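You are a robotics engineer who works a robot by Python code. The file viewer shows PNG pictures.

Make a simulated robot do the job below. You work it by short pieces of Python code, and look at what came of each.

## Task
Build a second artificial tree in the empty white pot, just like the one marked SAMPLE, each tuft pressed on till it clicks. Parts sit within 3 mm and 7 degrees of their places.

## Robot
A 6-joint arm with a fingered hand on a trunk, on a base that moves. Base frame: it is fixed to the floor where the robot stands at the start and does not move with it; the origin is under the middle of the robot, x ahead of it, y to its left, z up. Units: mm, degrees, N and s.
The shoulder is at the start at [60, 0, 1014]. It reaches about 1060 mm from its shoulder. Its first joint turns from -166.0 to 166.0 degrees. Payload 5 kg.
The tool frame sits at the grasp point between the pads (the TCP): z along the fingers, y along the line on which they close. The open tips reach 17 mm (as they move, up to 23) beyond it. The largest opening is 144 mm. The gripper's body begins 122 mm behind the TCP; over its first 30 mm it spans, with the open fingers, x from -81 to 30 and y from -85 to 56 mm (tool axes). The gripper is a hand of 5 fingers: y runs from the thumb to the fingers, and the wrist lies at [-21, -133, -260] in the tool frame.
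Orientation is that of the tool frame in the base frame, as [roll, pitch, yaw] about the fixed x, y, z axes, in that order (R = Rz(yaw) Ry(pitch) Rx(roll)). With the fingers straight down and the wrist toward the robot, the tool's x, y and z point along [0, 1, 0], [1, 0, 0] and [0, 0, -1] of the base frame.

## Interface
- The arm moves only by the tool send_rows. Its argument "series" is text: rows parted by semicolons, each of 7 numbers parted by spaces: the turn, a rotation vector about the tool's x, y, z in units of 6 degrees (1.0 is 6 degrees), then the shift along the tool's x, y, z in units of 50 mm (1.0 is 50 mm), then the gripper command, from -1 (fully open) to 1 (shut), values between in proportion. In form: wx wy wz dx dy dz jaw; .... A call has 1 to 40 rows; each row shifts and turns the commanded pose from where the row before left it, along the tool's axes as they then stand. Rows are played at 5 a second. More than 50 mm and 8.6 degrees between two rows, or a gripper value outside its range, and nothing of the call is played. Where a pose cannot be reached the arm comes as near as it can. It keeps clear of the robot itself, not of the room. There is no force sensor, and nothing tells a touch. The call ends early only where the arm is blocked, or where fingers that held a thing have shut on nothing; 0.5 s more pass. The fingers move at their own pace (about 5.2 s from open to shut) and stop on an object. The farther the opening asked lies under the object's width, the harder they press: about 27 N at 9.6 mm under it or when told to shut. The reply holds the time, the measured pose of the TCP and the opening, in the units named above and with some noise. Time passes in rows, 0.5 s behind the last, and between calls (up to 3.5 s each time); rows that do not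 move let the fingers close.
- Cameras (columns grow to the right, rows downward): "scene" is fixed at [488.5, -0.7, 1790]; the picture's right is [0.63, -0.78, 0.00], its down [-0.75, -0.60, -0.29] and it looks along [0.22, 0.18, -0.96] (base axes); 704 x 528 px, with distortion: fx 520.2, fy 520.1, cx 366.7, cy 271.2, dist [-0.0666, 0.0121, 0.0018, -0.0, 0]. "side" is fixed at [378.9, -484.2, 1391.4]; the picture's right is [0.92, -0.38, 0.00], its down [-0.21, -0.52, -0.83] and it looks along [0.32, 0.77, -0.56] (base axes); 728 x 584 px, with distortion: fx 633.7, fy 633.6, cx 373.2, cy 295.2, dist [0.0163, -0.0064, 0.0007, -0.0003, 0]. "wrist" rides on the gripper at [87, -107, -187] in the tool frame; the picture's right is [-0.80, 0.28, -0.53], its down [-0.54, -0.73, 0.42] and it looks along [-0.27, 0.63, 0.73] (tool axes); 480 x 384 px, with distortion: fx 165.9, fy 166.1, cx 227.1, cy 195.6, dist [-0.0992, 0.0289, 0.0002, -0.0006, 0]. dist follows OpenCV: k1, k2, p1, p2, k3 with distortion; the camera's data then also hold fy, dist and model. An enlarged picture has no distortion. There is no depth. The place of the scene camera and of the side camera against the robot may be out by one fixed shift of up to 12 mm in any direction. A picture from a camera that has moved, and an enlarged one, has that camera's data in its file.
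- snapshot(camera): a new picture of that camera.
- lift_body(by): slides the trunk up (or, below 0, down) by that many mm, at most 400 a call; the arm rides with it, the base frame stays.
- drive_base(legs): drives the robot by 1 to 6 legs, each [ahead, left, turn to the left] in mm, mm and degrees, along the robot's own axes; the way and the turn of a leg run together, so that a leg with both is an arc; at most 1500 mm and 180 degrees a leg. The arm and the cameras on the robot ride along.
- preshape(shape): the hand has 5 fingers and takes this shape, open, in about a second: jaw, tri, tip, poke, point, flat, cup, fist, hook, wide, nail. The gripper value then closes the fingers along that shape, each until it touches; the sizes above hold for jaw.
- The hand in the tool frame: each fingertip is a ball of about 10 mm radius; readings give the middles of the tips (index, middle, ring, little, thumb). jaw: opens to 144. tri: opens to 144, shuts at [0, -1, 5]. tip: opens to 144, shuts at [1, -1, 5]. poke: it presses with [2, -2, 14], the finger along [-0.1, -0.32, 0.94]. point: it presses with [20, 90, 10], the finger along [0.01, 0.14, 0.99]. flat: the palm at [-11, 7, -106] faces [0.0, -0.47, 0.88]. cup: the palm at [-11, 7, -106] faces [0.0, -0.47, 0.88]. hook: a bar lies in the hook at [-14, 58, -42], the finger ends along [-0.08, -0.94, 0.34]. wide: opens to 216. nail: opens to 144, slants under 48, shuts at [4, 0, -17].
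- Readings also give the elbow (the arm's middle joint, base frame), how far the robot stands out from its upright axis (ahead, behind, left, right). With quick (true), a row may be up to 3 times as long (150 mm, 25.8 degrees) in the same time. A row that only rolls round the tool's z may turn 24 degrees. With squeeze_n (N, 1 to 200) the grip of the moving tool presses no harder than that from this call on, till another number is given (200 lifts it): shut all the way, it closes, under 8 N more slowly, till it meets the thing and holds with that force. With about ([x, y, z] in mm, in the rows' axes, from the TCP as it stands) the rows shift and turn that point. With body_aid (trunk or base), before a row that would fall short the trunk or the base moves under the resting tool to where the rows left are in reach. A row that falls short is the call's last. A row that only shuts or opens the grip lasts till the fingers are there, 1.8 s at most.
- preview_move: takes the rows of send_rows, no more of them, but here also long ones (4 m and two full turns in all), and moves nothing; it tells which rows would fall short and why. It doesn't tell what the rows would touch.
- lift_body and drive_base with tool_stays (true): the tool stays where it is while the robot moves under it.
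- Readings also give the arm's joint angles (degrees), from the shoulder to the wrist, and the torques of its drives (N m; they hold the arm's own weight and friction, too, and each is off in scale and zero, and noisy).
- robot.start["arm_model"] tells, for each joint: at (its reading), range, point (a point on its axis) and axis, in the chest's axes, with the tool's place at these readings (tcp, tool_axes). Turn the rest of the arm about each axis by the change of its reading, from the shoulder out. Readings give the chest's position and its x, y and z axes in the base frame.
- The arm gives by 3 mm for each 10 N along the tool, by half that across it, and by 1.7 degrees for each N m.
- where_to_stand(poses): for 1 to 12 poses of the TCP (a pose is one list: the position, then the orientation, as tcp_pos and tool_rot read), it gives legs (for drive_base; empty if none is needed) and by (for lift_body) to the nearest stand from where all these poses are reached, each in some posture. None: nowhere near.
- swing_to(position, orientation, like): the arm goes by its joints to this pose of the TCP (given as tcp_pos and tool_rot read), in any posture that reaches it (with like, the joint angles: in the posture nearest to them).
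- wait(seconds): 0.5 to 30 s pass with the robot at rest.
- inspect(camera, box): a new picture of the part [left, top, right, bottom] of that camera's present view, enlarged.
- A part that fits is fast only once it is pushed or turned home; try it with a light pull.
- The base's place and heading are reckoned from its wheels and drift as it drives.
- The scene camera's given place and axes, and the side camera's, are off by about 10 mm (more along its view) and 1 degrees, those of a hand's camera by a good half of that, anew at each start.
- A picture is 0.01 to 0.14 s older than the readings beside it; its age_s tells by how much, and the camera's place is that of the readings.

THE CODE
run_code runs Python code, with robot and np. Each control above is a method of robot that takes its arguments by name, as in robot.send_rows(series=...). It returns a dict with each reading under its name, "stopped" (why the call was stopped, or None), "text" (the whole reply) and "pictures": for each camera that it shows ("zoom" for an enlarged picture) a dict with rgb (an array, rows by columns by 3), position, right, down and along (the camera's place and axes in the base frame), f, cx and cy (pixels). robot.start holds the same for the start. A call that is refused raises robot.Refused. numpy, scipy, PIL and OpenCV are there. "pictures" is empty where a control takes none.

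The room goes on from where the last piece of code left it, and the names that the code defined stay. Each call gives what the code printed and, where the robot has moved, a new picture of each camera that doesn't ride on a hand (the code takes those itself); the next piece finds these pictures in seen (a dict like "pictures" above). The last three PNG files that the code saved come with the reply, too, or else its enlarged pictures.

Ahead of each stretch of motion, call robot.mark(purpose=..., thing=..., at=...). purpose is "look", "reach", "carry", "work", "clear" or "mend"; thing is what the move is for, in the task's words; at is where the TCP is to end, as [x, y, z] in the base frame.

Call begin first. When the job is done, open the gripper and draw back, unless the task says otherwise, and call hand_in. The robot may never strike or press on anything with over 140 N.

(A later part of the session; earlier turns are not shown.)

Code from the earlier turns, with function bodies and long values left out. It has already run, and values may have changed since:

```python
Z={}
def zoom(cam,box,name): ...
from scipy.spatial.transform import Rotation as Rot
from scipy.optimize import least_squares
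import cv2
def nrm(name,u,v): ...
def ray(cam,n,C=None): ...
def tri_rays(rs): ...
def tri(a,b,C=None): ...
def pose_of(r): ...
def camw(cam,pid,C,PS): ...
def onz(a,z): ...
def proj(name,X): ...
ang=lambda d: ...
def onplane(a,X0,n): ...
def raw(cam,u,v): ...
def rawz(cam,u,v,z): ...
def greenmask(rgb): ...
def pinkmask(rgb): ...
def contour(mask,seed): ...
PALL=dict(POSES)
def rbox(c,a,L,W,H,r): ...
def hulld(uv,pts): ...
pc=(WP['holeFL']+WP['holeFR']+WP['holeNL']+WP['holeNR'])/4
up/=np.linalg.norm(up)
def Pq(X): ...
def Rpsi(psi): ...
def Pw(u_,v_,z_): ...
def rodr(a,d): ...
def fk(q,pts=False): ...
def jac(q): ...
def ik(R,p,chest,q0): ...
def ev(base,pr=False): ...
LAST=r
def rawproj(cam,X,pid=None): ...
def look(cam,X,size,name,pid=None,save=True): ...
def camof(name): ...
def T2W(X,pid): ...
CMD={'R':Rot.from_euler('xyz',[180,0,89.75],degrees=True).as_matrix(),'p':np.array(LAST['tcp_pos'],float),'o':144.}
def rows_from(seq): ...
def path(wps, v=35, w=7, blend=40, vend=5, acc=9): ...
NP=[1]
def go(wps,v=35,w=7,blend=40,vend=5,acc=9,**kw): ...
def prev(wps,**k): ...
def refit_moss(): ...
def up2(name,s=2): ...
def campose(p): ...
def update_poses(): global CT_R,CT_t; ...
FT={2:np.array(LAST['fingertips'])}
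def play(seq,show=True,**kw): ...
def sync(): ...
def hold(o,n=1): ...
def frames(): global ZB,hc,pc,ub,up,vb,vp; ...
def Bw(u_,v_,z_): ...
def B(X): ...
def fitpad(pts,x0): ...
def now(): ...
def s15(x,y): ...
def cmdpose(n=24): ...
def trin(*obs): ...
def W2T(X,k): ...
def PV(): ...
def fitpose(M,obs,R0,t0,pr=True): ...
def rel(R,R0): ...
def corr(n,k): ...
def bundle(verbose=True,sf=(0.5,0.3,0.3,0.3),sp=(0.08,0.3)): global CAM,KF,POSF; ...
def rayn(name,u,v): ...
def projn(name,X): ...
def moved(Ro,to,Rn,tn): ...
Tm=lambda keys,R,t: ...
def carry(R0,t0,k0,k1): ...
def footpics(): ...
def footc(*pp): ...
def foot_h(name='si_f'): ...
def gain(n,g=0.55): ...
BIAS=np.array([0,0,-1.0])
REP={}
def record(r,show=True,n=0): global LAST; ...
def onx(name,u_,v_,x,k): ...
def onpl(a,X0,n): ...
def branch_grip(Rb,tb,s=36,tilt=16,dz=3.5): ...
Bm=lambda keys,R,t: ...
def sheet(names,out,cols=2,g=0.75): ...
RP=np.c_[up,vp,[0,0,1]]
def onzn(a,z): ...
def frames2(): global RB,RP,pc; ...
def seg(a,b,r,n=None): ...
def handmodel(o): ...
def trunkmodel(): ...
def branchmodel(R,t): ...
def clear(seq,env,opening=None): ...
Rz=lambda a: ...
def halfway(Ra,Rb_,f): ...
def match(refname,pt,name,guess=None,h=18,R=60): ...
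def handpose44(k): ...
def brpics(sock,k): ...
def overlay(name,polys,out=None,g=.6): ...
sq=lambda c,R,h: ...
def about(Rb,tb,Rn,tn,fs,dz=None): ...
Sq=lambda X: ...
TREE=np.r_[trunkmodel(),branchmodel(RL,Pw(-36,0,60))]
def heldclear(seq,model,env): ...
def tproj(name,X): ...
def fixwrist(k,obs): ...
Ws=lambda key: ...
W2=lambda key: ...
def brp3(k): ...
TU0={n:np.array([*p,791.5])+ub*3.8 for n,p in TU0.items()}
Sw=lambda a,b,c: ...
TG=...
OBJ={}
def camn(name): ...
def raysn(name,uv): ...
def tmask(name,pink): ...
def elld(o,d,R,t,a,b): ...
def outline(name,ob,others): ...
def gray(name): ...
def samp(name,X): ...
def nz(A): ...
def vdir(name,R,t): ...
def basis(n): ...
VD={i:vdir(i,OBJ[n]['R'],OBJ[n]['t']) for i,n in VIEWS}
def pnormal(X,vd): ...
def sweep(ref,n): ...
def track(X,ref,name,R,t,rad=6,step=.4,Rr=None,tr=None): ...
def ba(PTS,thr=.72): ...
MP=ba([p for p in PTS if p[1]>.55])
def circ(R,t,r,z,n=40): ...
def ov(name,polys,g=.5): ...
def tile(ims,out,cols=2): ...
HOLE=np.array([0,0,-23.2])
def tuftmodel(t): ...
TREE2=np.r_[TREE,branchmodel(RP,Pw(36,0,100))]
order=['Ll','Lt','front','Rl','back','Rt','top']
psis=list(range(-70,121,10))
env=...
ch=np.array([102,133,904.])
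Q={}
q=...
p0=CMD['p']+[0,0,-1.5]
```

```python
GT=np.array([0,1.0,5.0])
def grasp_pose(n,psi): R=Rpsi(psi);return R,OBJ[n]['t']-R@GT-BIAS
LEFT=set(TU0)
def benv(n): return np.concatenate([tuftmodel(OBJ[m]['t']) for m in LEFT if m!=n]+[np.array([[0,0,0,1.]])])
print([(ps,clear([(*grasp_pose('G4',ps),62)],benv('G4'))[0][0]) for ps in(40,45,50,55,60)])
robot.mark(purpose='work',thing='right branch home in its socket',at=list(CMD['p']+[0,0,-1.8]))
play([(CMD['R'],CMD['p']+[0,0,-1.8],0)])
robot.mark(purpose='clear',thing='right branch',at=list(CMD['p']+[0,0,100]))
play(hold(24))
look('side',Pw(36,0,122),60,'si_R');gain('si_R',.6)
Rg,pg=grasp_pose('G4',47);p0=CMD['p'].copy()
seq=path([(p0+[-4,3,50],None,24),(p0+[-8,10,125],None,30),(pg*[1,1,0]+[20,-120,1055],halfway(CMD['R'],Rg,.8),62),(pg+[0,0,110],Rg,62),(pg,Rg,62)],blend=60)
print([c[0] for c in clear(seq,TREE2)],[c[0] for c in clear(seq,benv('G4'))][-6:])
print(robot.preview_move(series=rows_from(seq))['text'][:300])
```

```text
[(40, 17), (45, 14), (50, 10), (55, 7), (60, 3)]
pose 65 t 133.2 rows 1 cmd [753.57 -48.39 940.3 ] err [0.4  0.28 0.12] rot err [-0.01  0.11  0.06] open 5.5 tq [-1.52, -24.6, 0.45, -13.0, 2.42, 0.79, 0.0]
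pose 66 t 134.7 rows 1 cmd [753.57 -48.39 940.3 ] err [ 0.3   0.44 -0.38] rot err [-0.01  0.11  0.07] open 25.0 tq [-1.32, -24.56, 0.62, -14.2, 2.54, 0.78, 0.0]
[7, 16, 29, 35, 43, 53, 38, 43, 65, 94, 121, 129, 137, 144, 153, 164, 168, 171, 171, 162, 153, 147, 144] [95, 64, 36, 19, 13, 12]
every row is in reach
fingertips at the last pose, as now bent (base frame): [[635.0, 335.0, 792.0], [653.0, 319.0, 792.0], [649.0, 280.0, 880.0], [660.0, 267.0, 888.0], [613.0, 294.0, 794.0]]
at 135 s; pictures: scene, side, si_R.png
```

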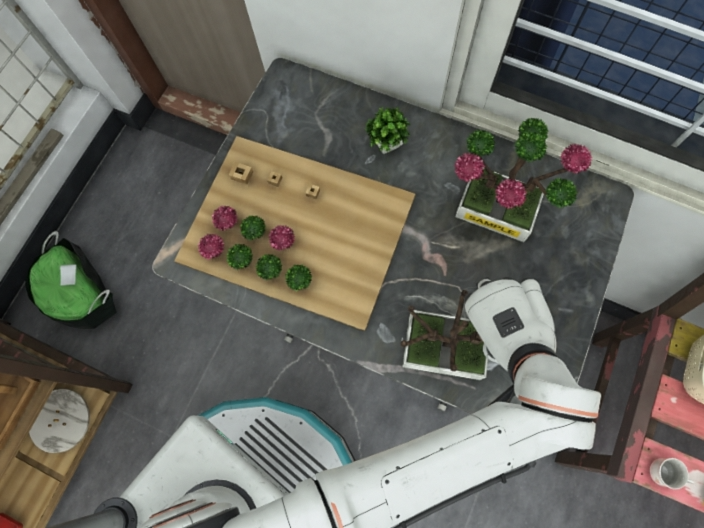

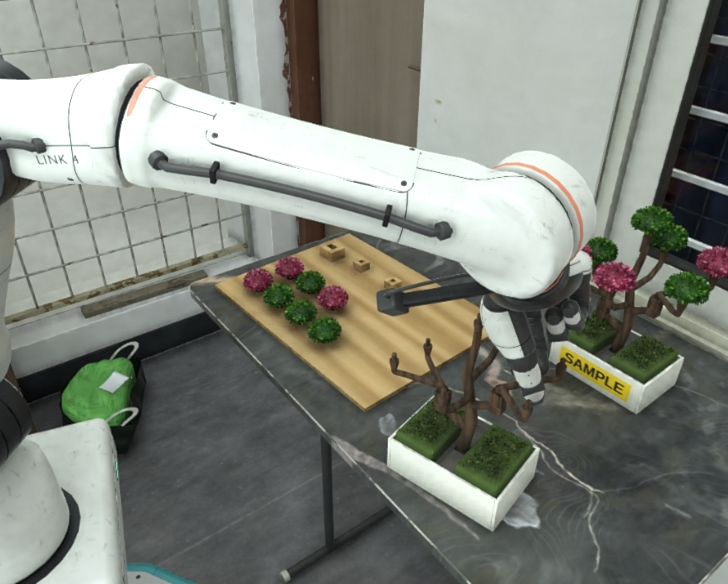

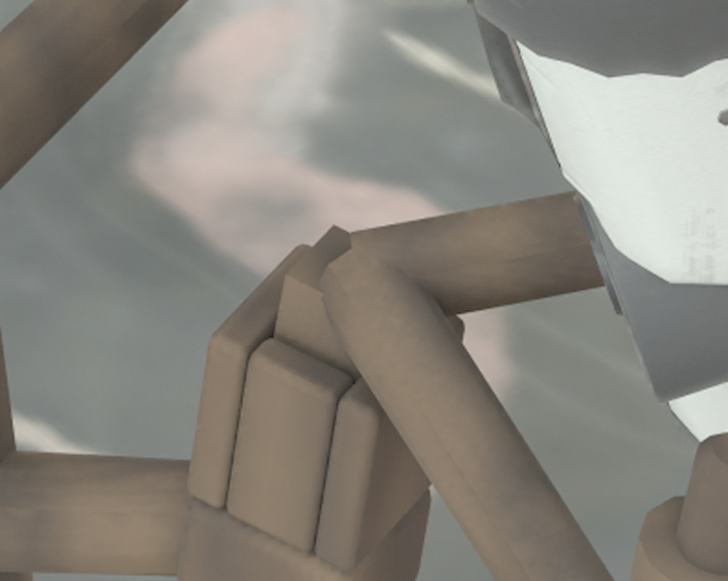

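```python
robot.mark(purpose='reach',thing='green tuft',at=list(pg))
r=play(seq);k=NP[0]
look('wrist',T2W(GT,k),110,'wg',k);up2('wg');gain('wg',.6)
PINZ=14.2
for n,p in TG.items():
    X=Pw(*p)-[0,0,PINZ+6];look('side',X,50,'si_p'+n,save=False);look('scene',X,50,'sc_p'+n,save=False)
def crop(name,c,w=380,h=380,g=.55):
    a=(255*(Z[name]['rgb']/255.)**g).astype(np.uint8);x,y=int(c[0]-w/2),int(c[1]-h/2);return a[y:y+h,x:x+w],(x,y)
print([(n,Z['si_p'+n]['rgb'].shape,Z['sc_p'+n]['rgb'].shape) for n in TG])
tile([(255*(Z['si_p'+n]['rgb']/255.)**.55).astype(np.uint8)[100:500,200:600] for n in TG],'a',4)
tile([(255*(Z['sc_p'+n]['rgb']/255.)**.55).astype(np.uint8)[100:500,200:600] for n in TG],'b',4)
```

```text
pose 67 t 140.4 rows 23 cmd [629.06 310.84 797.58] err [-0.69  0.03  0.24] rot err [-0.39  0.1  -0.2 ] open 60.7 tq [-0.57, -17.03, 0.62, -13.54, 1.38, -0.19, -0.09]
[('top', (581, 728, 3), (525, 704, 3)), ('back', (581, 728, 3), (525, 704, 3)), ('front', (581, 728, 3), (525, 704, 3)), ('Lt', (581, 728, 3), (525, 704, 3)), ('Ll', (581, 728, 3), (525, 704, 3)), ('Rt', (581, 728, 3), (525, 704, 3)), ('Rl', (581, 728, 3), (525, 704, 3))]
at 140 s; pictures: scene, side, wg.png, a.png, b.png
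```

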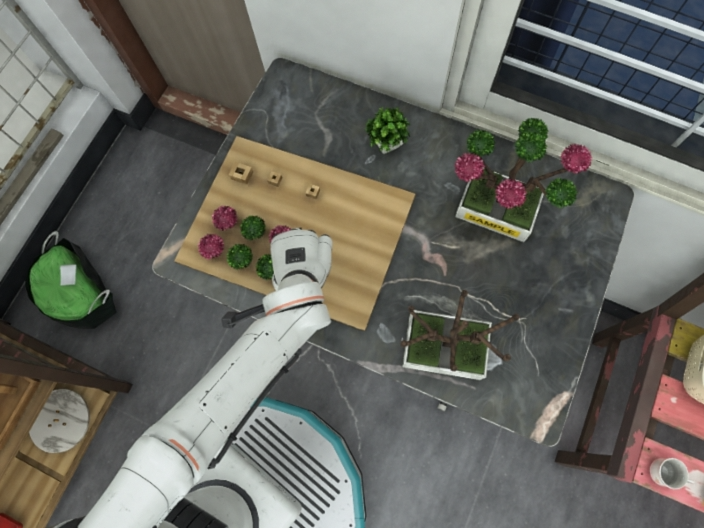

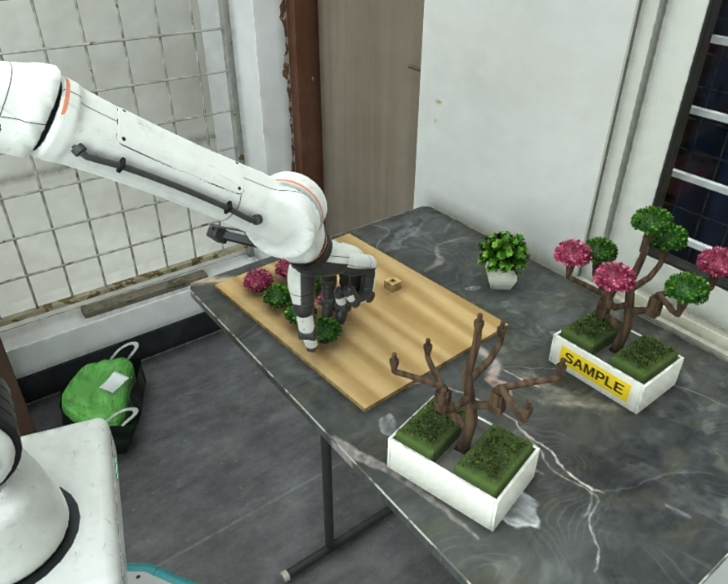

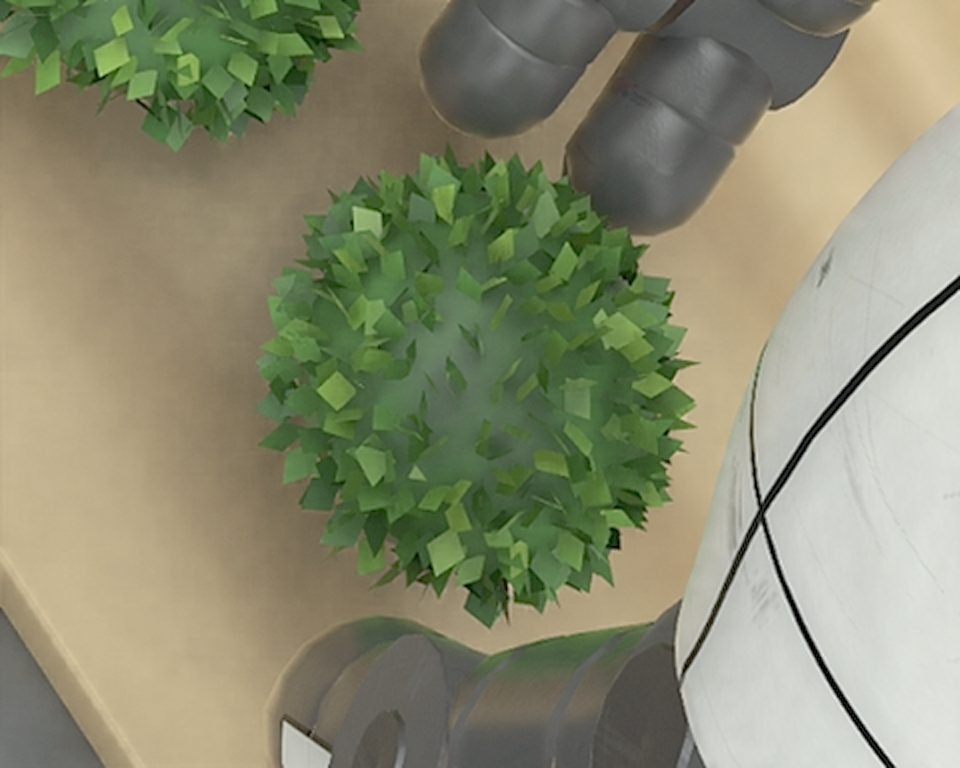

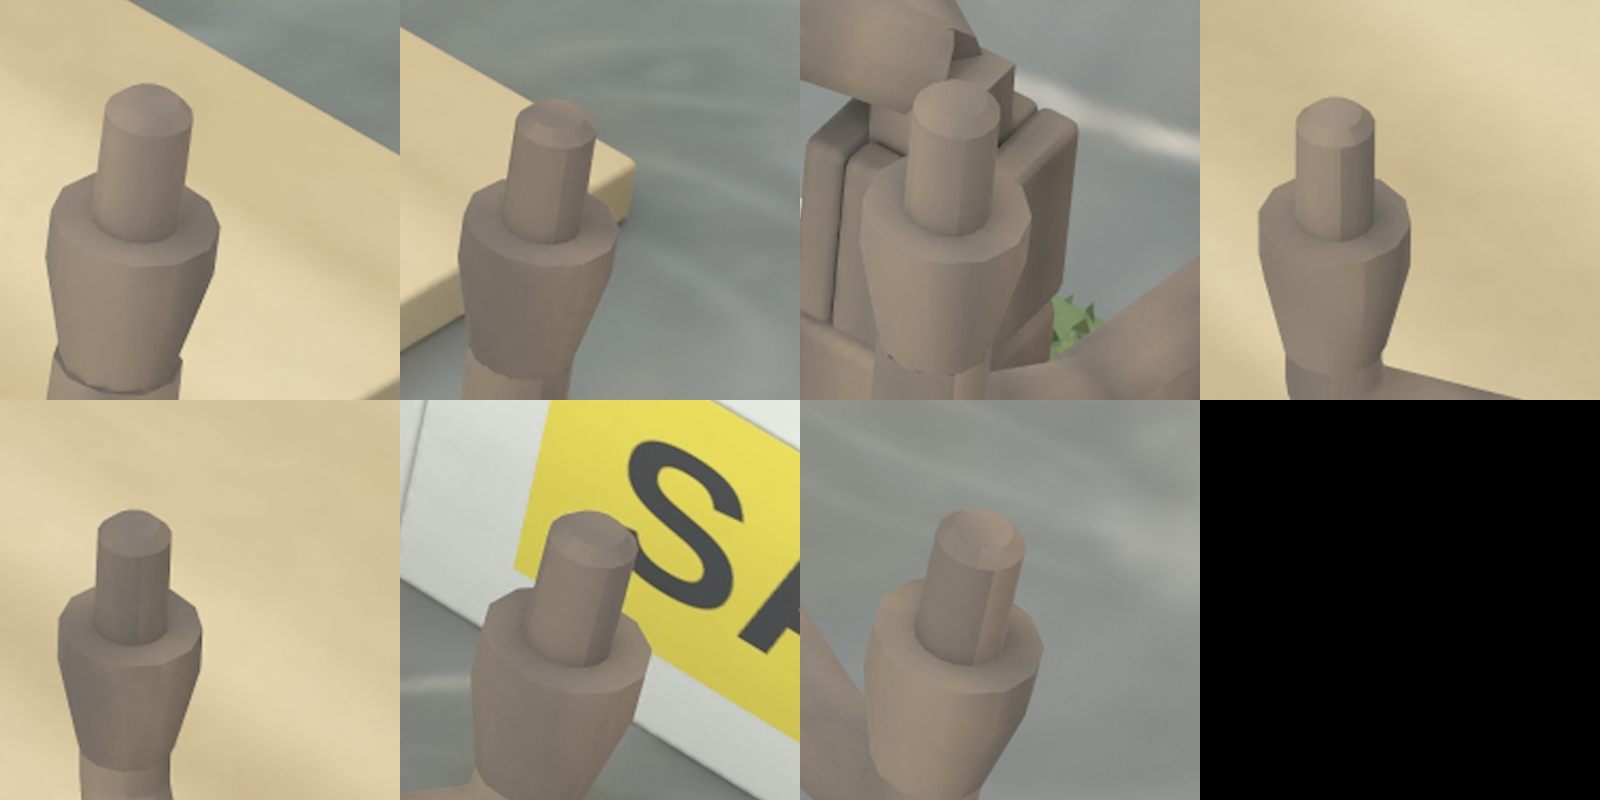

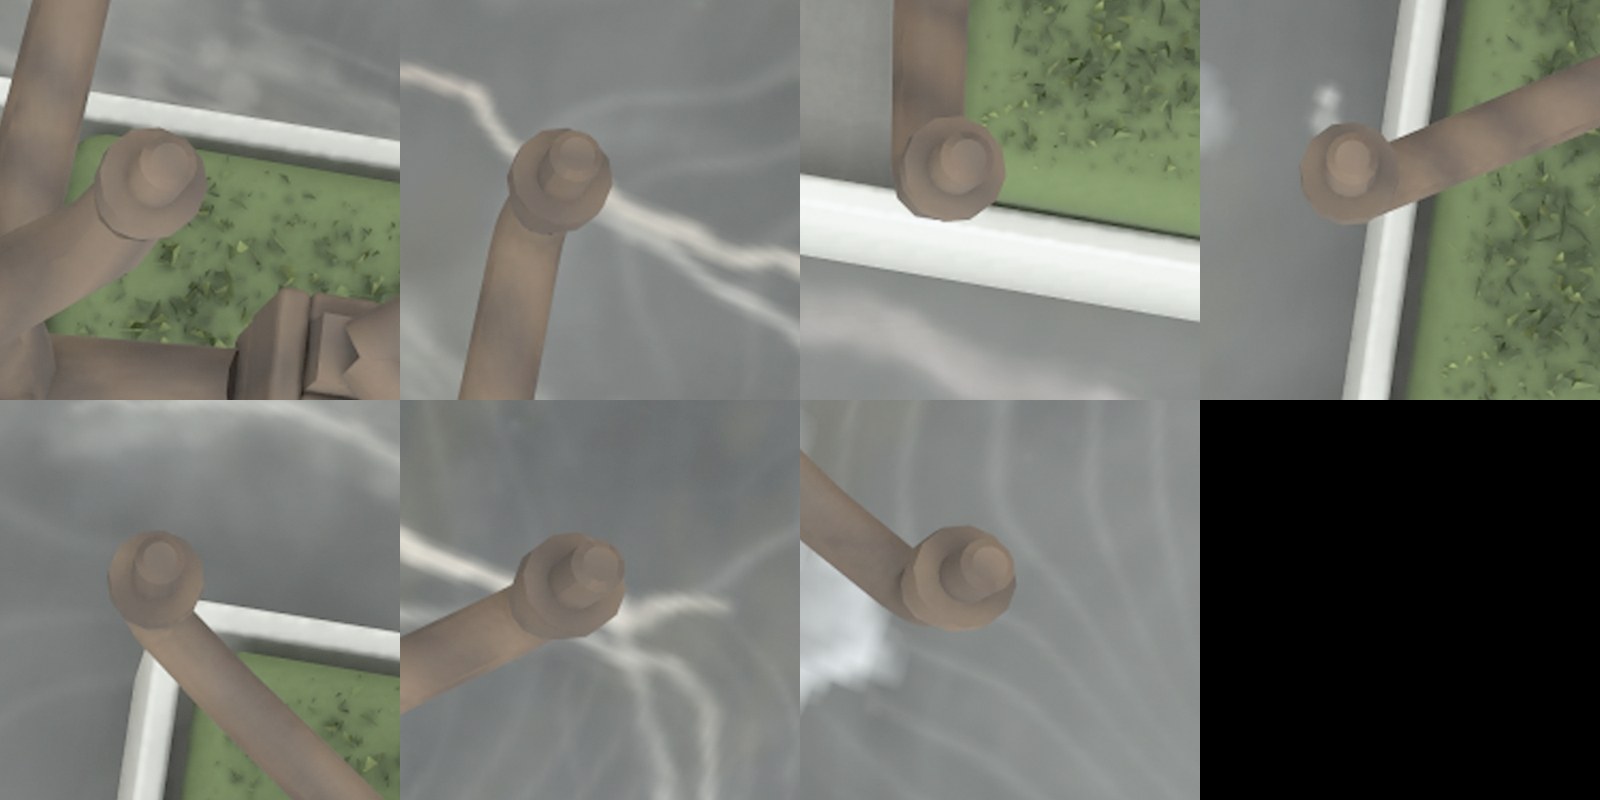

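```python
sit={'top':(149,101),'back':(157,115),'front':(157,97),'Lt':(135,113),'Ll':(135,124),'Rt':(195,128),'Rl':(182,129)}
sic={'top':(135,218),'back':(143,221),'front':(148,206),'Lt':(135,219),'Ll':(131,225),'Rt':(168,240),'Rl':(161,234)}
sct={'top':(174,163),'back':(175,155),'front':(166,158),'Lt':(152,160),'Ll':(158,160),'Rt':(202,164),'Rl':(191,164)}
scc={'top':(154,182),'back':(160,179),'front':(153,168),'Lt':(151,173),'Ll':(156,179),'Rt':(174,184),'Rl':(165,177)}
PIN={};COL={}
for n in TG:
    a=trin(('si_p'+n,sit[n][0]+200,sit[n][1]+100),('sc_p'+n,sct[n][0]+200,sct[n][1]+100));b=trin(('si_p'+n,sic[n][0]+200,sic[n][1]+100),('sc_p'+n,scc[n][0]+200,scc[n][1]+100))
    PIN[n]=a[0];COL[n]=b[0];print(n,Pq(a[0]),round(a[1],2),Pq(b[0]),round(b[1],2),'vs sample',Pq(b[0])-(Sq(OBJ['S'+n]['t'])+HOLE))
    Z['si_r'+n]=Z['si_p'+n];Z['sc_r'+n]=Z['sc_p'+n]
PIN0=dict(PIN);COL0=dict(COL)
def tobs(name,R,t,rad=8,thr=.7,maxang=38):
    vd=vdir(name,R,t);O=[]
    for X,s_,ref in MP:
        if vd@VD[ref]>np.cos(np.radians(maxang)):
            uv,c=track(X,ref,name,R,t,rad)
            if c>thr: O.append((X,uv))
    return O
def tfit(ims,R,t,k=None,hw=.6,rw=.02,fixed=False,rad=9,pr=True):
    # tuft pose from pictures; wrist pictures get a free hand offset
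    off=np.zeros(3);R0,t0=R,t
    for it in range(2):
        A=[]
        for i in ims:
            w=camof(i)=='wrist';O=tobs(i,R,t-off*w,rad if it==0 else 4)
            if len(O)<4: continue
            X=np.array([o[0] for o in O]);uv=np.array([o[1] for o in O]);e=uv-projn(i,X@R.T+t-off*w);sc_=Z[i]['f']/np.linalg.norm(camn(i)[1]-t)
            D=np.linalg.norm(e[:,None]-e[None],axis=2)/sc_;ok=D[(D<.7).sum(1).argmax()]<(1.6 if it==0 else .8)
            o,d=raysn(i,uv[ok]);A.append((i,X[ok],o,d,w))
        def f(x):
            Rx=Rot.from_rotvec(np.radians(x[:3])).as_matrix()@R0
            return np.r_[np.concatenate([np.cross(X@Rx.T+t0+x[3:6]-o-x[6:]*w,d).ravel() for i,X,o,d,w in A]),x[:3]*(30 if fixed else rw),x[3:6]*(30 if fixed else .02),x[6:]*hw]
        s=least_squares(f,np.zeros(9),loss='soft_l1',f_scale=.25);R=Rot.from_rotvec(np.radians(s.x[:3])).as_matrix()@R0;t=t0+s.x[3:6];off=s.x[6:]
    if pr: print([(a[0],len(a[1])) for a in A],'rms',round(np.sqrt((s.fun[:-9]**2).mean()*3),2),'hand off',off)
    return R,t,off
look('side',OBJ['G4']['t'],110,'si_g',save=False);look('scene',OBJ['G4']['t'],110,'sc_g',save=False)
R_,t_,off=tfit(['wg','si_g','sc_g'],OBJ['G4']['R'],OBJ['G4']['t']);print(rel(R_,OBJ['G4']['R']),t_-OBJ['G4']['t'],W2T(t_-off,k))
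R_,t_,off=tfit(['wg'],OBJ['G4']['R'],OBJ['G4']['t'],fixed=True);print(W2T(t_-off,k))
sheet(['si_g','sc_g'],'a')
```

```text
top [  0.5   -0.14 208.21] 0.53 [  0.31  -0.11 198.19] 0.05 vs sample [0.1  0.5  0.44]
back [  0.27  62.07 163.79] 0.11 [  0.39  61.86 154.05] 0.42 vs sample [0.66 0.51 0.37]
front [ -0.07 -61.88 144.25] 0.12 [  0.01 -61.83 134.25] 0.17 vs sample [-0.75  0.69  0.4 ]
Lt [-87.28 -33.24 130.67] 0.19 [-86.88 -33.12 120.58] 0.02 vs sample [-1.43  0.93 -1.03]
Ll [-82.83  32.92 114.96] 0.34 [-82.39  32.9  104.96] 0.19 vs sample [-0.54  1.15 -0.9 ]
Rt [ 87.86  33.1  170.83] 0.46 [ 87.61  33.01 160.75] 0.08 vs sample [ 1.74  0.01 -1.13]
Rl [ 83.28 -32.82 155.16] 0.41 [ 83.08 -32.89 145.32] 0.04 vs sample [ 0.69  0.16 -0.81]
[('wg', 108), ('si_g', 102)] rms 0.19 hand off [-0.82  0.75  0.39]
[ 0.21  0.44 -0.14] [ 0.95  1.   -0.84] [-1.12  2.39  6.23]
[('wg', 106)] rms 0.22 hand off [-1.61 -0.18  1.03]
[-1.05  2.23  6.03]
cell 800 600
at 140 s; pictures: a.png
```

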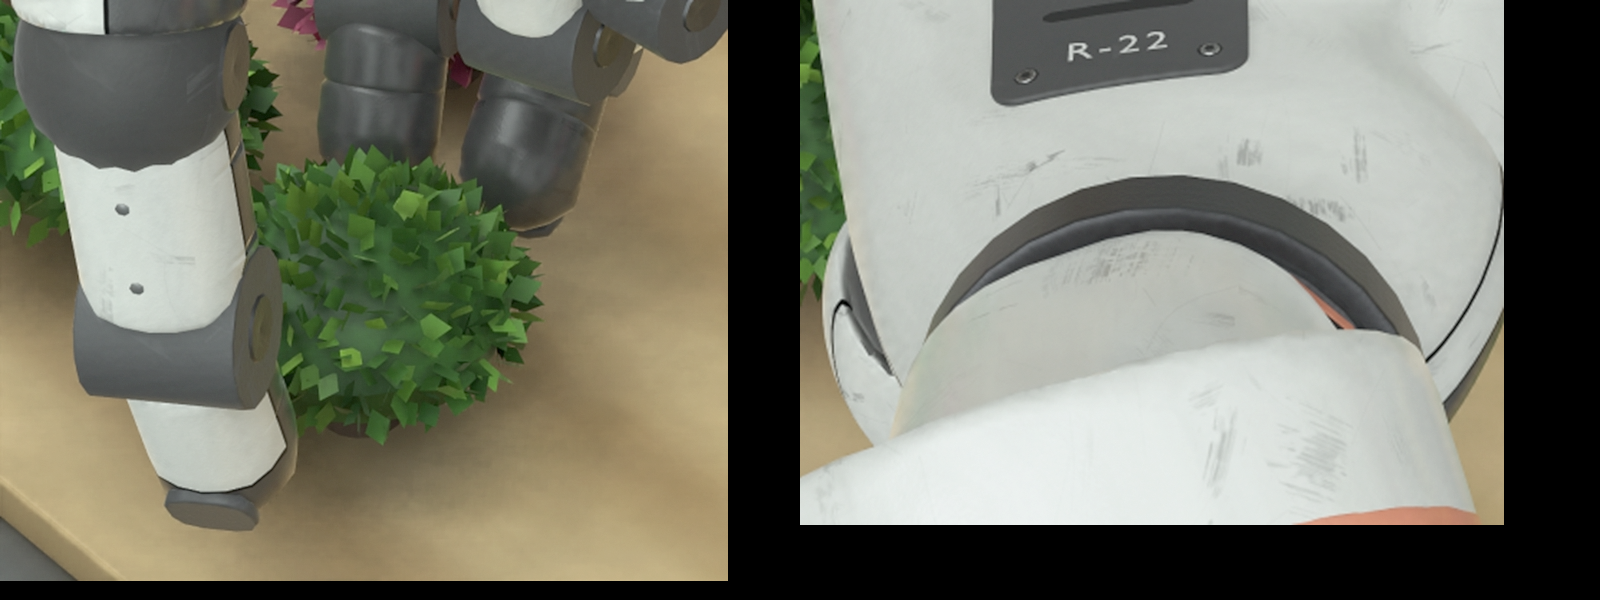

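```python
print(FT[k][[0,1,4]])
d=CMD['R']@np.array([-.9,1.1,.6])
r=play([(CMD['R'],CMD['p']+d,56),(CMD['R'],CMD['p']+d,30)],squeeze_n=18);k=NP[0];print(FT[k][[0,1,4]])
look('wrist',T2W(GT,k),110,'wg',k);up2('wg');gain('wg',.6);look('side',OBJ['G4']['t'],110,'si_g');gain('si_g',.6)
R_,t_,off=tfit(['wg','si_g'],OBJ['G4']['R'],OBJ['G4']['t']);print(rel(R_,OBJ['G4']['R']),t_-OBJ['G4']['t'],W2T(t_-off,k))
```

```text
[[ 11.5  40.3   5.8]
 [-11.3  41.2   5.4]
 [ -0.8 -42.6   4.3]]
pose 68 t 141.9 rows 2 cmd [630.47 311.03 796.98] err [-0.45 -0.12 -0.15] rot err [-0.42  0.17 -0.3 ] open 48.3 tq [-1.27, -17.33, 0.54, -13.99, 1.35, -0.33, 0.02]
[[ 12.9  33.1   4.8]
 [-12.1  32.9   5.4]
 [  0.3 -33.9   4.7]]
[('wg', 102), ('si_g', 66)] rms 0.2 hand off [-0.02  0.48  0.67]
[-0.32 -0.29 -0.94] [0.63 0.99 0.63] [0.78 0.71 4.45]
at 142 s; pictures: scene, side, wg.png, si_g.png
```

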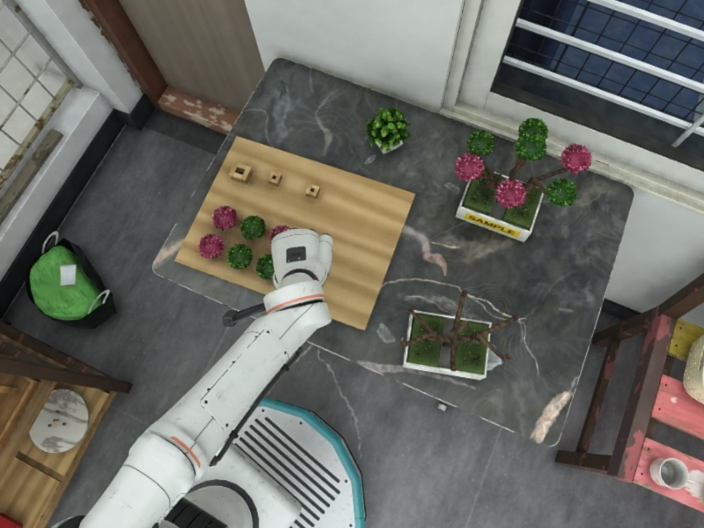

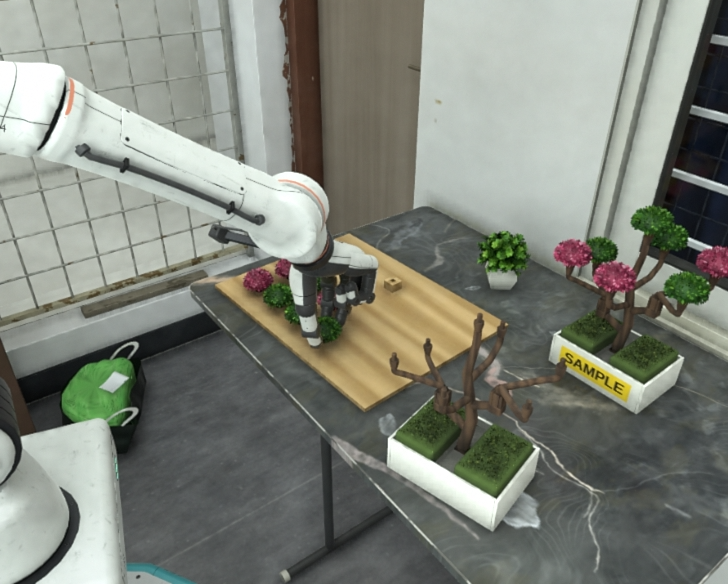

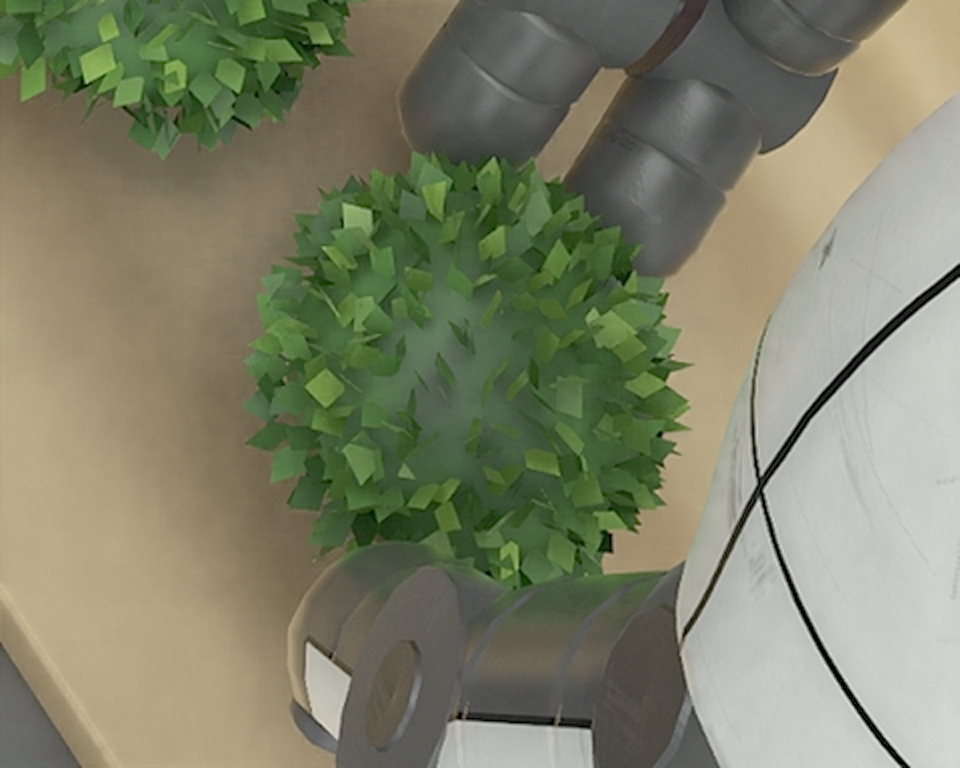

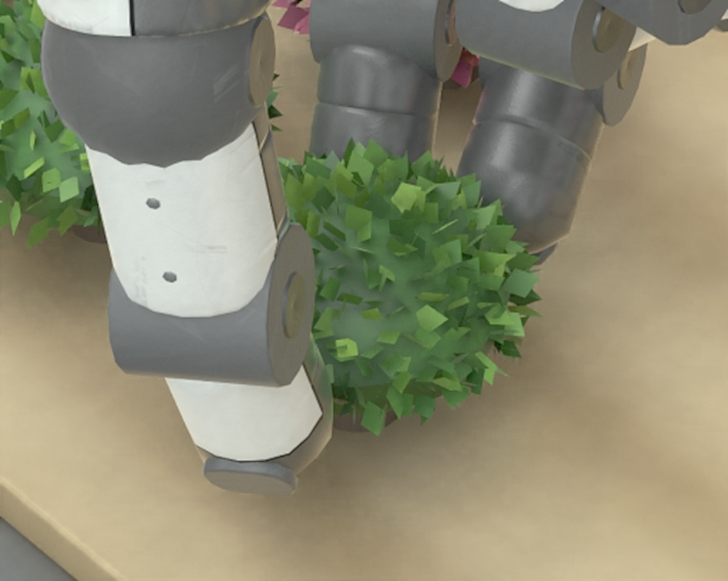

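```python
HELD={}
def setheld(R_,t_,off,k): HELD.update(R=PALL[k][0].T@R_,t=W2T(t_-off,k))
setheld(R_,t_,off,k);LEFT.discard('G4')
TILT={'Ll':-1.6,'Lt':-1.6,'Rl':1.4,'Rt':1.4,'top':0,'front':0,'back':0}
def Rtuft(n,yaw=0): return RP@Rot.from_rotvec(np.radians([0,TILT[n],0])).as_matrix()@Rot.from_euler('z',yaw,degrees=True).as_matrix()
def place_pose(n,h,yaw=0):
    Rt=Rtuft(n,yaw);c=PIN[n]+Rt[:,2]*h-Rt@HOLE;R=Rt@HELD['R'].T;return R,c-R@HELD['t']-BIAS
DONE=[]
def tenv(n=None):
    e=np.concatenate([TREE2]+[tuftmodel(Pw(*TG[m])) for m in DONE if m!=n])
    return e if n is None else e[np.linalg.norm(e[:,:2]-Pw(*TG[n])[:2],axis=1)>8]
HM=np.r_[tuftmodel(GT),[[0,1,22,7]]]
Rp,pp=place_pose('Ll',3.5,4);p0=CMD['p'].copy()
seq=path([(p0+[0,0,70],None,None),(np.r_[p0[:2]*.75+pp[:2]*.25,pp[2]+45],halfway(CMD['R'],Rp,.5),None),(pp+[0,0,45],Rp,None),(pp,Rp,None)],blend=50,vend=2,acc=7);seq.append(seq[-1])
print([c[0] for c in clear(seq,tenv('Ll'),49)],heldclear(seq,HM,tenv('Ll')),heldclear(seq,HM,benv('G4'))[:5])
robot.mark(purpose='carry',thing='green tuft to the low pin of the left branch',at=list(pp))
r=play(seq);k=NP[0]
def tmeas(n,k,show=True,yaw=0):
    c=T2W(HELD['t'],k);look('wrist',c+[0,0,-10],130,'wg',k,save=False);up2('wg');look('side',c+[0,0,-15],110,'si_g',save=False);look('scene',c,110,'sc_g',save=False)
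    R_,t_,off=tfit(['wg','si_g','sc_g'],PALL[k][0]@HELD['R'],c,hw=.4)
    h=R_@HOLE+t_;print('tuft rot',rel(R_,RP),'hole-pin',RP.T@(h-PIN[n]),'in hand',W2T(t_-off,k),rel(PALL[k][0].T@R_,HELD['R']))
    if show: tile([ov(i,[(circ(RP,COL[n]-off*(i=='wg'),4.4,-11,12),(255,255,0)),(circ(RP,PIN[n]-off*(i=='wg'),3,0,12),(0,255,255)),(circ(R_,h-off*(i=='wg'),3,0,12),(255,0,0))],.6) for i in['si_g','sc_g']],'a');gain('wg',.6)
    return R_,t_,off
R_,t_,off=tmeas('Ll',k)
```

```text
[146, 151, 160, 168, 176, 182, 172, 156, 134, 105, 80, 62, 56, 45, 37, 33, 31, 31] [236, 231, 226, 218, 206, 194, 187, 173, 151, 124, 98, 77, 65, 55, 41, 32, 29, 29] [19, 23, 35, 57, 87]
pose 69 t 145.9 rows 18 cmd [694.16  84.74 947.8 ] err [0.39 0.08 0.13] rot err [-0.02  0.27 -0.02] open 48.0 tq [-0.83, -21.77, 0.88, -13.38, 2.48, 0.96, -0.06]
[('wg', 90), ('si_g', 37), ('sc_g', 33)] rms 0.22 hand off [-0.66  0.01  2.66]
tuft rot [ 0.16 -1.45  4.13] hole-pin [-0.53 -0.35  6.06] in hand [0.74 0.84 4.54] [0.22 0.14 0.13]
at 146 s; pictures: scene, side, a.png, wg.png
```

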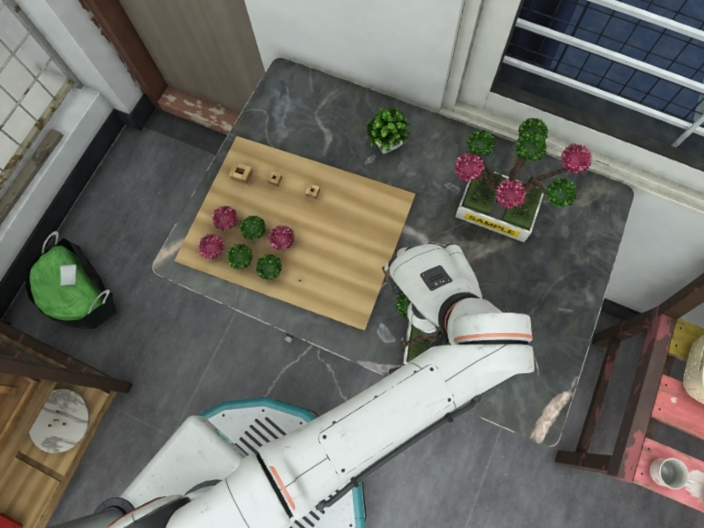

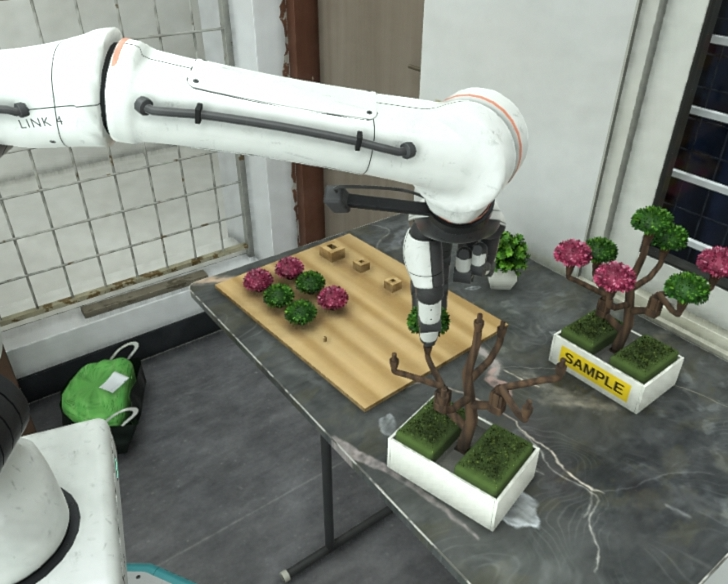

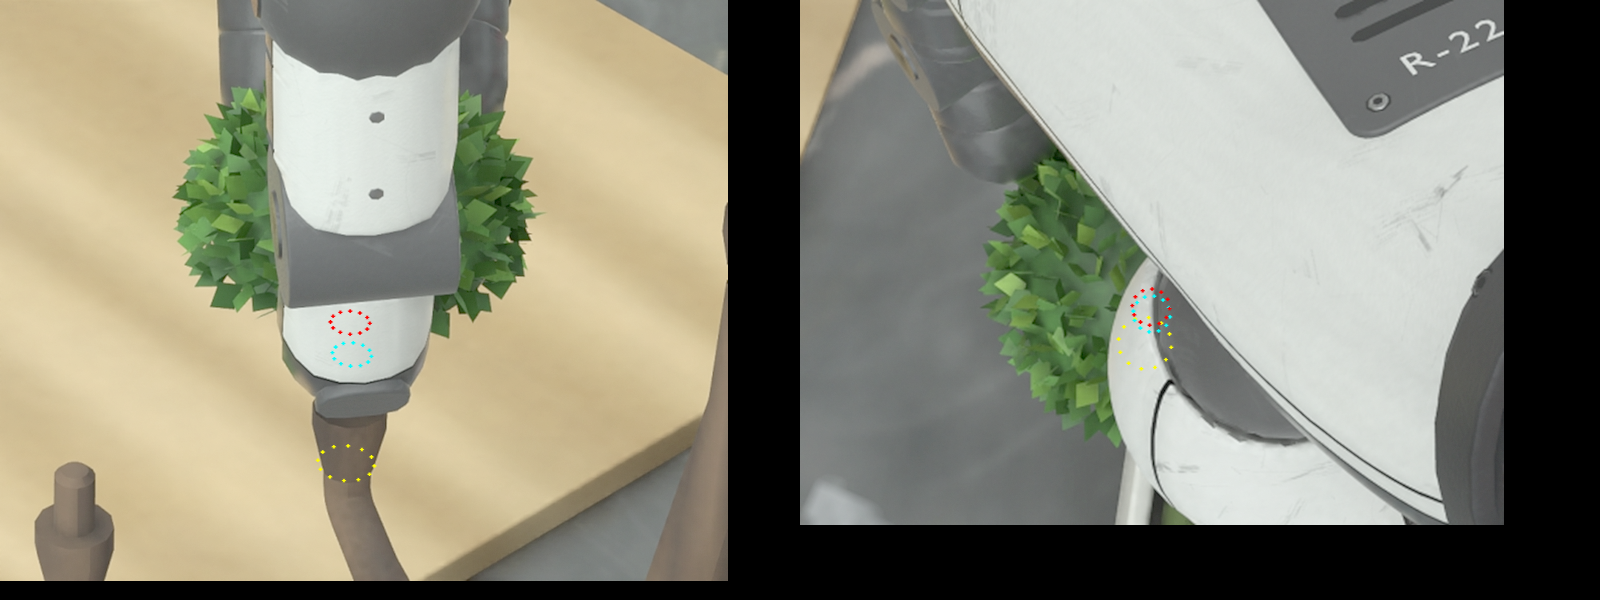

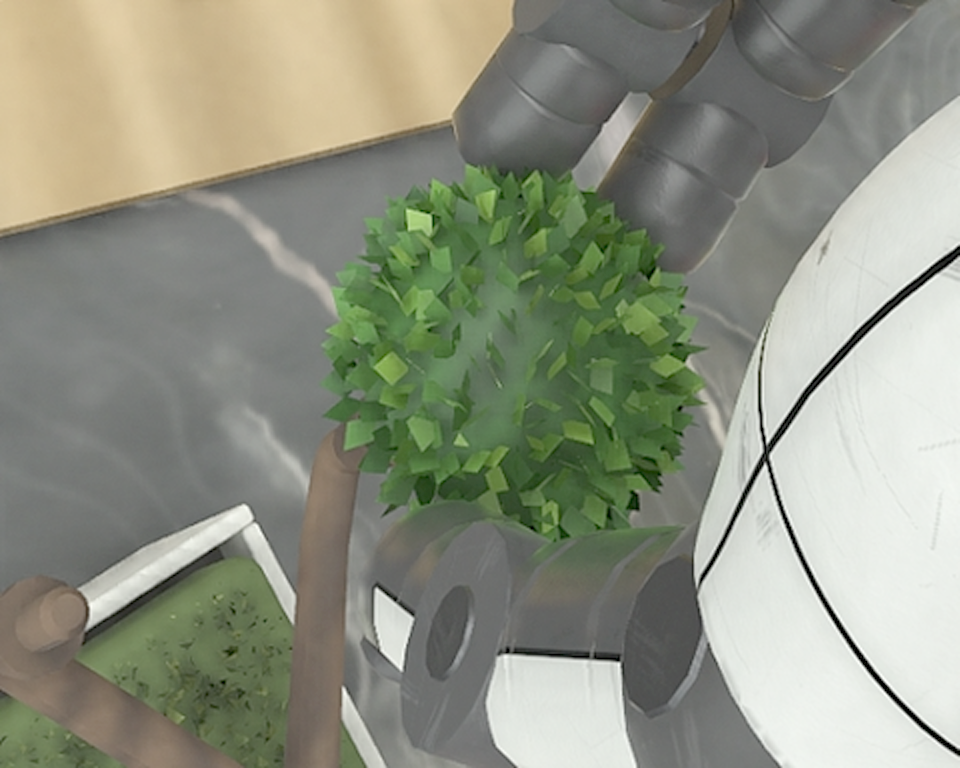

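```python
print(projn('wg',PIN['Lt']-off))
def lower(n,R_,t_,depth,steps):
    h=R_@HOLE+t_;ax=Rtuft(n)[:,2];e=h-PIN[n];hz=e@ax;lat=e-ax*hz;p0=CMD['p'].copy()
    return [(CMD['R'],p0-lat-ax*(hz+depth)*f,CMD['o']) for f in steps]
seq=lower('Ll',R_,t_,3.5,[.15,.35,.55,.72,.88,1,1])
robot.mark(purpose='work',thing='press green tuft onto its pin',at=list(seq[-1][1]+[0,0,-7]))
r=play(seq);k=NP[0];R_,t_,off=tmeas('Ll',k)
```

```text
[[ 64.84 614.85]]
pose 70 t 147.3 rows 7 cmd [694.77  84.36 938.24] err [ 0.58 -1.58  1.23] rot err [-0.16  0.18 -0.02] open 45.4 tq [-1.12, -22.19, 0.59, -13.42, 2.4, 1.06, -0.02]
[('wg', 90), ('si_g', 43), ('sc_g', 31)] rms 0.25 hand off [-0.56 -1.01  2.9 ]
tuft rot [-0.21 -0.69  4.74] hole-pin [ 1.14 -0.28 -3.91] in hand [0.26 0.87 5.2 ] [-0.11  0.91  0.74]
at 147 s; pictures: scene, side, a.png, wg.png
```

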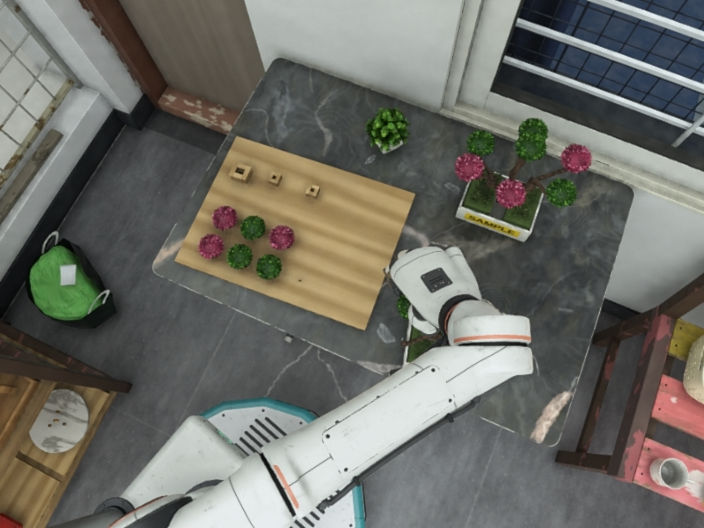

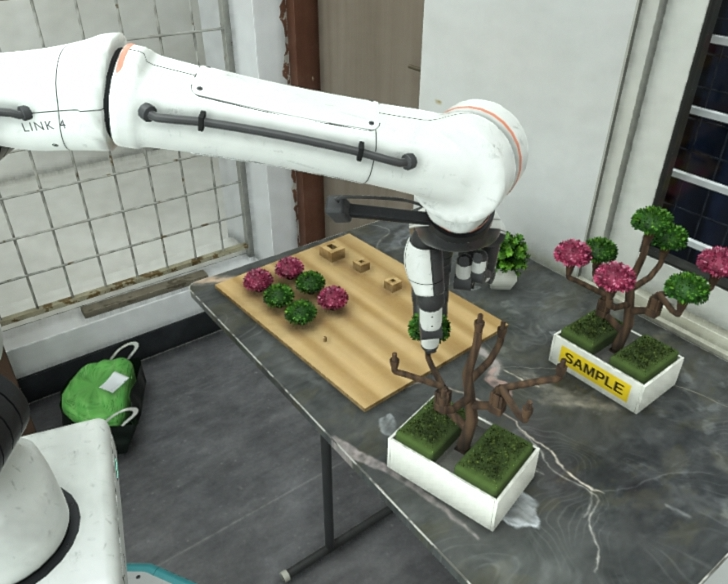

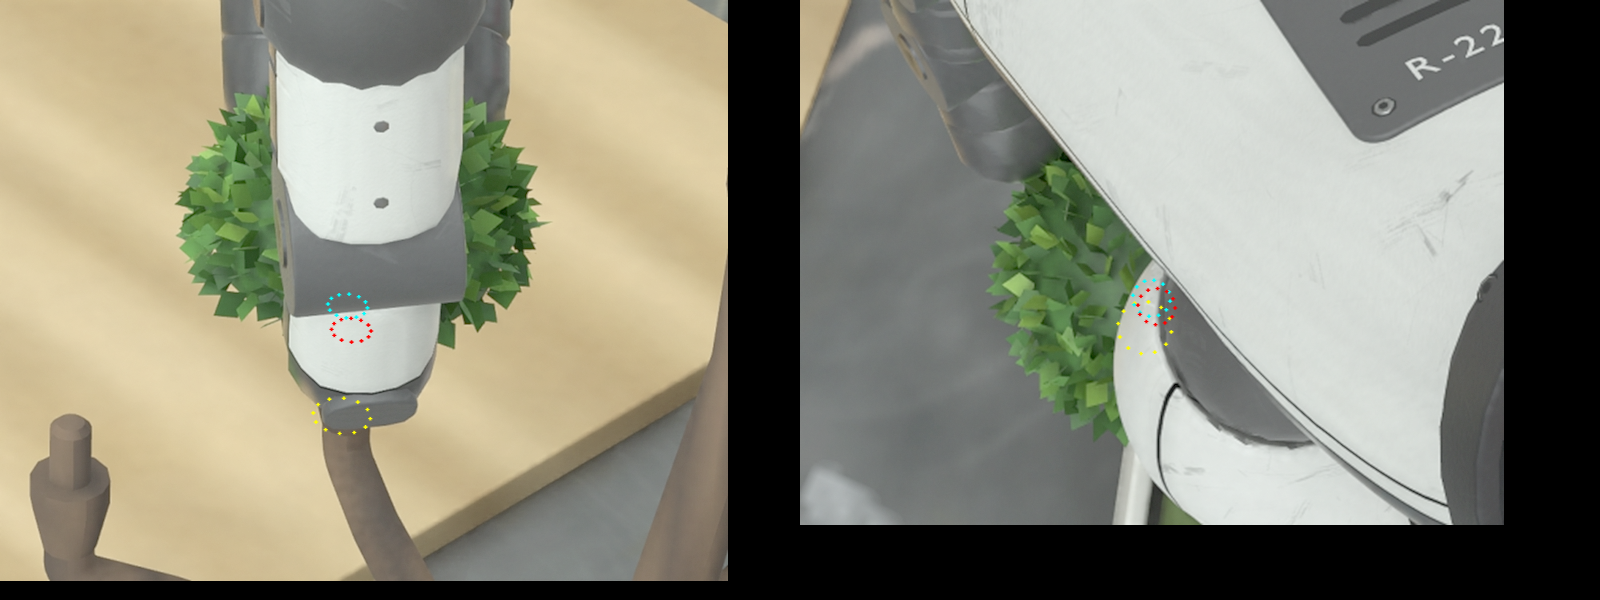

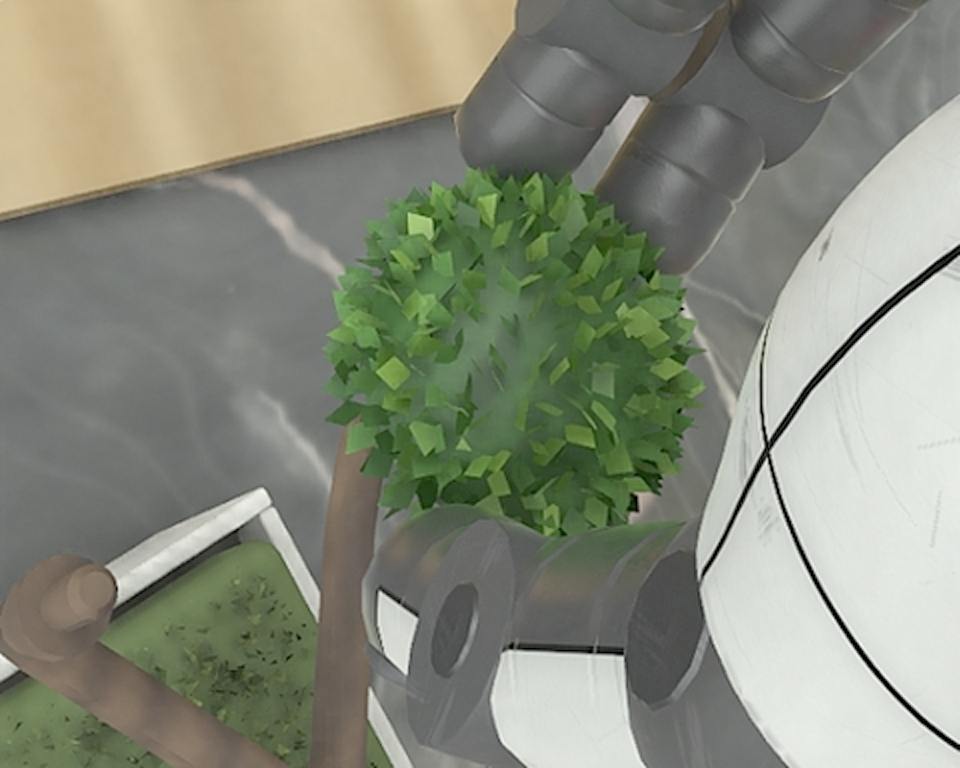

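```python
def pintrack(n,cam,X0=None,half=(9,12),rad=6):
    pre={'side':'si_','scene':'sc_'}[cam];X=COL0[n]+[0,0,1] if X0 is None else X0
    look(cam,Pw(*TG[n])-[0,0,PINZ+6],50,pre+'pt',save=False)
    d=camn(pre+'pt')[1]-X;d/=np.linalg.norm(d);a=np.cross([0,0,1],d);a/=np.linalg.norm(a);b=np.cross(d,a);st=.2
    def grid(hx,hy): gx,gy=np.meshgrid(np.arange(-hx,hx+1e-6,st),np.arange(-hy,hy+1e-6,st));return X+gx[...,None]*a+gy[...,None]*b
    def col(name,G):
        uv=projn(name,G.reshape(-1,3)).reshape(*G.shape[:2],2).astype(np.float32);return cv2.remap((Z[name]['rgb'].astype(np.float32)/255)**.6,uv[...,0],uv[...,1],cv2.INTER_LINEAR)
    hx,hy=half if cam=='side' else (8,8)
    M=cv2.matchTemplate(col(pre+'pt',grid(hx+rad,hy+rad)),col(pre+'r'+n,grid(hx,hy)),cv2.TM_CCOEFF_NORMED);j,i=np.unravel_index(M.argmax(),M.shape)
    sub=lambda a,b,c:0.5*(a-c)/(a-2*b+c)
    if not(0<i<M.shape[1]-1 and 0<j<M.shape[0]-1): return None,0
    P=X+a*((i+sub(*M[j,i-1:i+2]))*st-rad)+b*((j+sub(*M[j-1:j+2,i]))*st-rad);o=camn(pre+'pt')[1]
    return (o,(P-o)/np.linalg.norm(P-o),X,a@(P-X),b@(P-X)),M.max()
def pins(ns=None,update=True):
    for n in ns or [m for m in TG if m not in DONE]:
        A,ca=pintrack(n,'side');Bq,cb=pintrack(n,'scene')
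        if ca>.8 and cb>.8:
            X,e=tri_rays([A[:2],Bq[:2]]);d=X-A[2];print('  pin',n,'moved',RP.T@d,'ncc %.2f %.2f'%(ca,cb))
            if update: PIN[n]=PIN0[n]+d;COL[n]=COL0[n]+d
        elif ca>.8: print('  pin',n,'side only: right %.1f up %.1f'%A[3:],'ncc %.2f'%ca)
pins(update=False);print(FT[k][[0,1,4]])
p0=CMD['p'].copy()
seq=[(CMD['R'],p0-up*a+[0,0,-z],30) for a,z in[(.4,2),(.9,4.2),(1.4,6.4),(1.9,8.4),(2.3,10),(2.4,11),(2.4,11)]]
r=play(seq);k=NP[0];R_,t_,off=tmeas('Ll',k);pins(update=False);print(FT[k][[0,1,4]])
```

```text
pin top side only: right 0.4 up -0.3 ncc 0.99
  pin back side only: right 0.4 up -0.1 ncc 0.97
  pin front side only: right 0.2 up -0.1 ncc 0.97
  pin Lt moved [0.21 0.01 0.27] ncc 0.99 0.98
  pin Rt side only: right 0.3 up -0.1 ncc 0.96
  pin Rl side only: right 0.4 up -0.4 ncc 0.98
[[ 12.4  33.    5.2]
 [-11.9  33.6   6.5]
 [  0.3 -33.9   4.7]]
pose 71 t 148.8 rows 7 cmd [693.6   86.46 927.24] err [0.65 0.33 3.75] rot err [-0.13  0.17 -0.1 ] open 45.3 tq [-0.9, -20.28, 0.35, -12.43, 1.35, 0.26, -0.13]
[('wg', 97), ('si_g', 4), ('sc_g', 27)] rms 0.24 hand off [ 0.87  1.05 -3.29]
tuft rot [-0.05 -0.95  4.62] hole-pin [ -2.46   3.12 -21.96] in hand [-0.15  1.89  6.06] [0.04 0.65 0.62]
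  pin top side only: right -4.1 up 1.1 ncc 0.96
  pin front side only: right -1.7 up 0.2 ncc 0.86
  pin Lt moved [-1.18  0.93  0.58] ncc 0.98 0.90
  pin Rl side only: right -3.2 up 1.9 ncc 0.93
[[ 11.8  33.2   5.4]
 [-11.9  33.6   6.5]
 [ -0.2 -33.2   4.1]]
at 149 s; pictures: scene, side, a.png, wg.png
```

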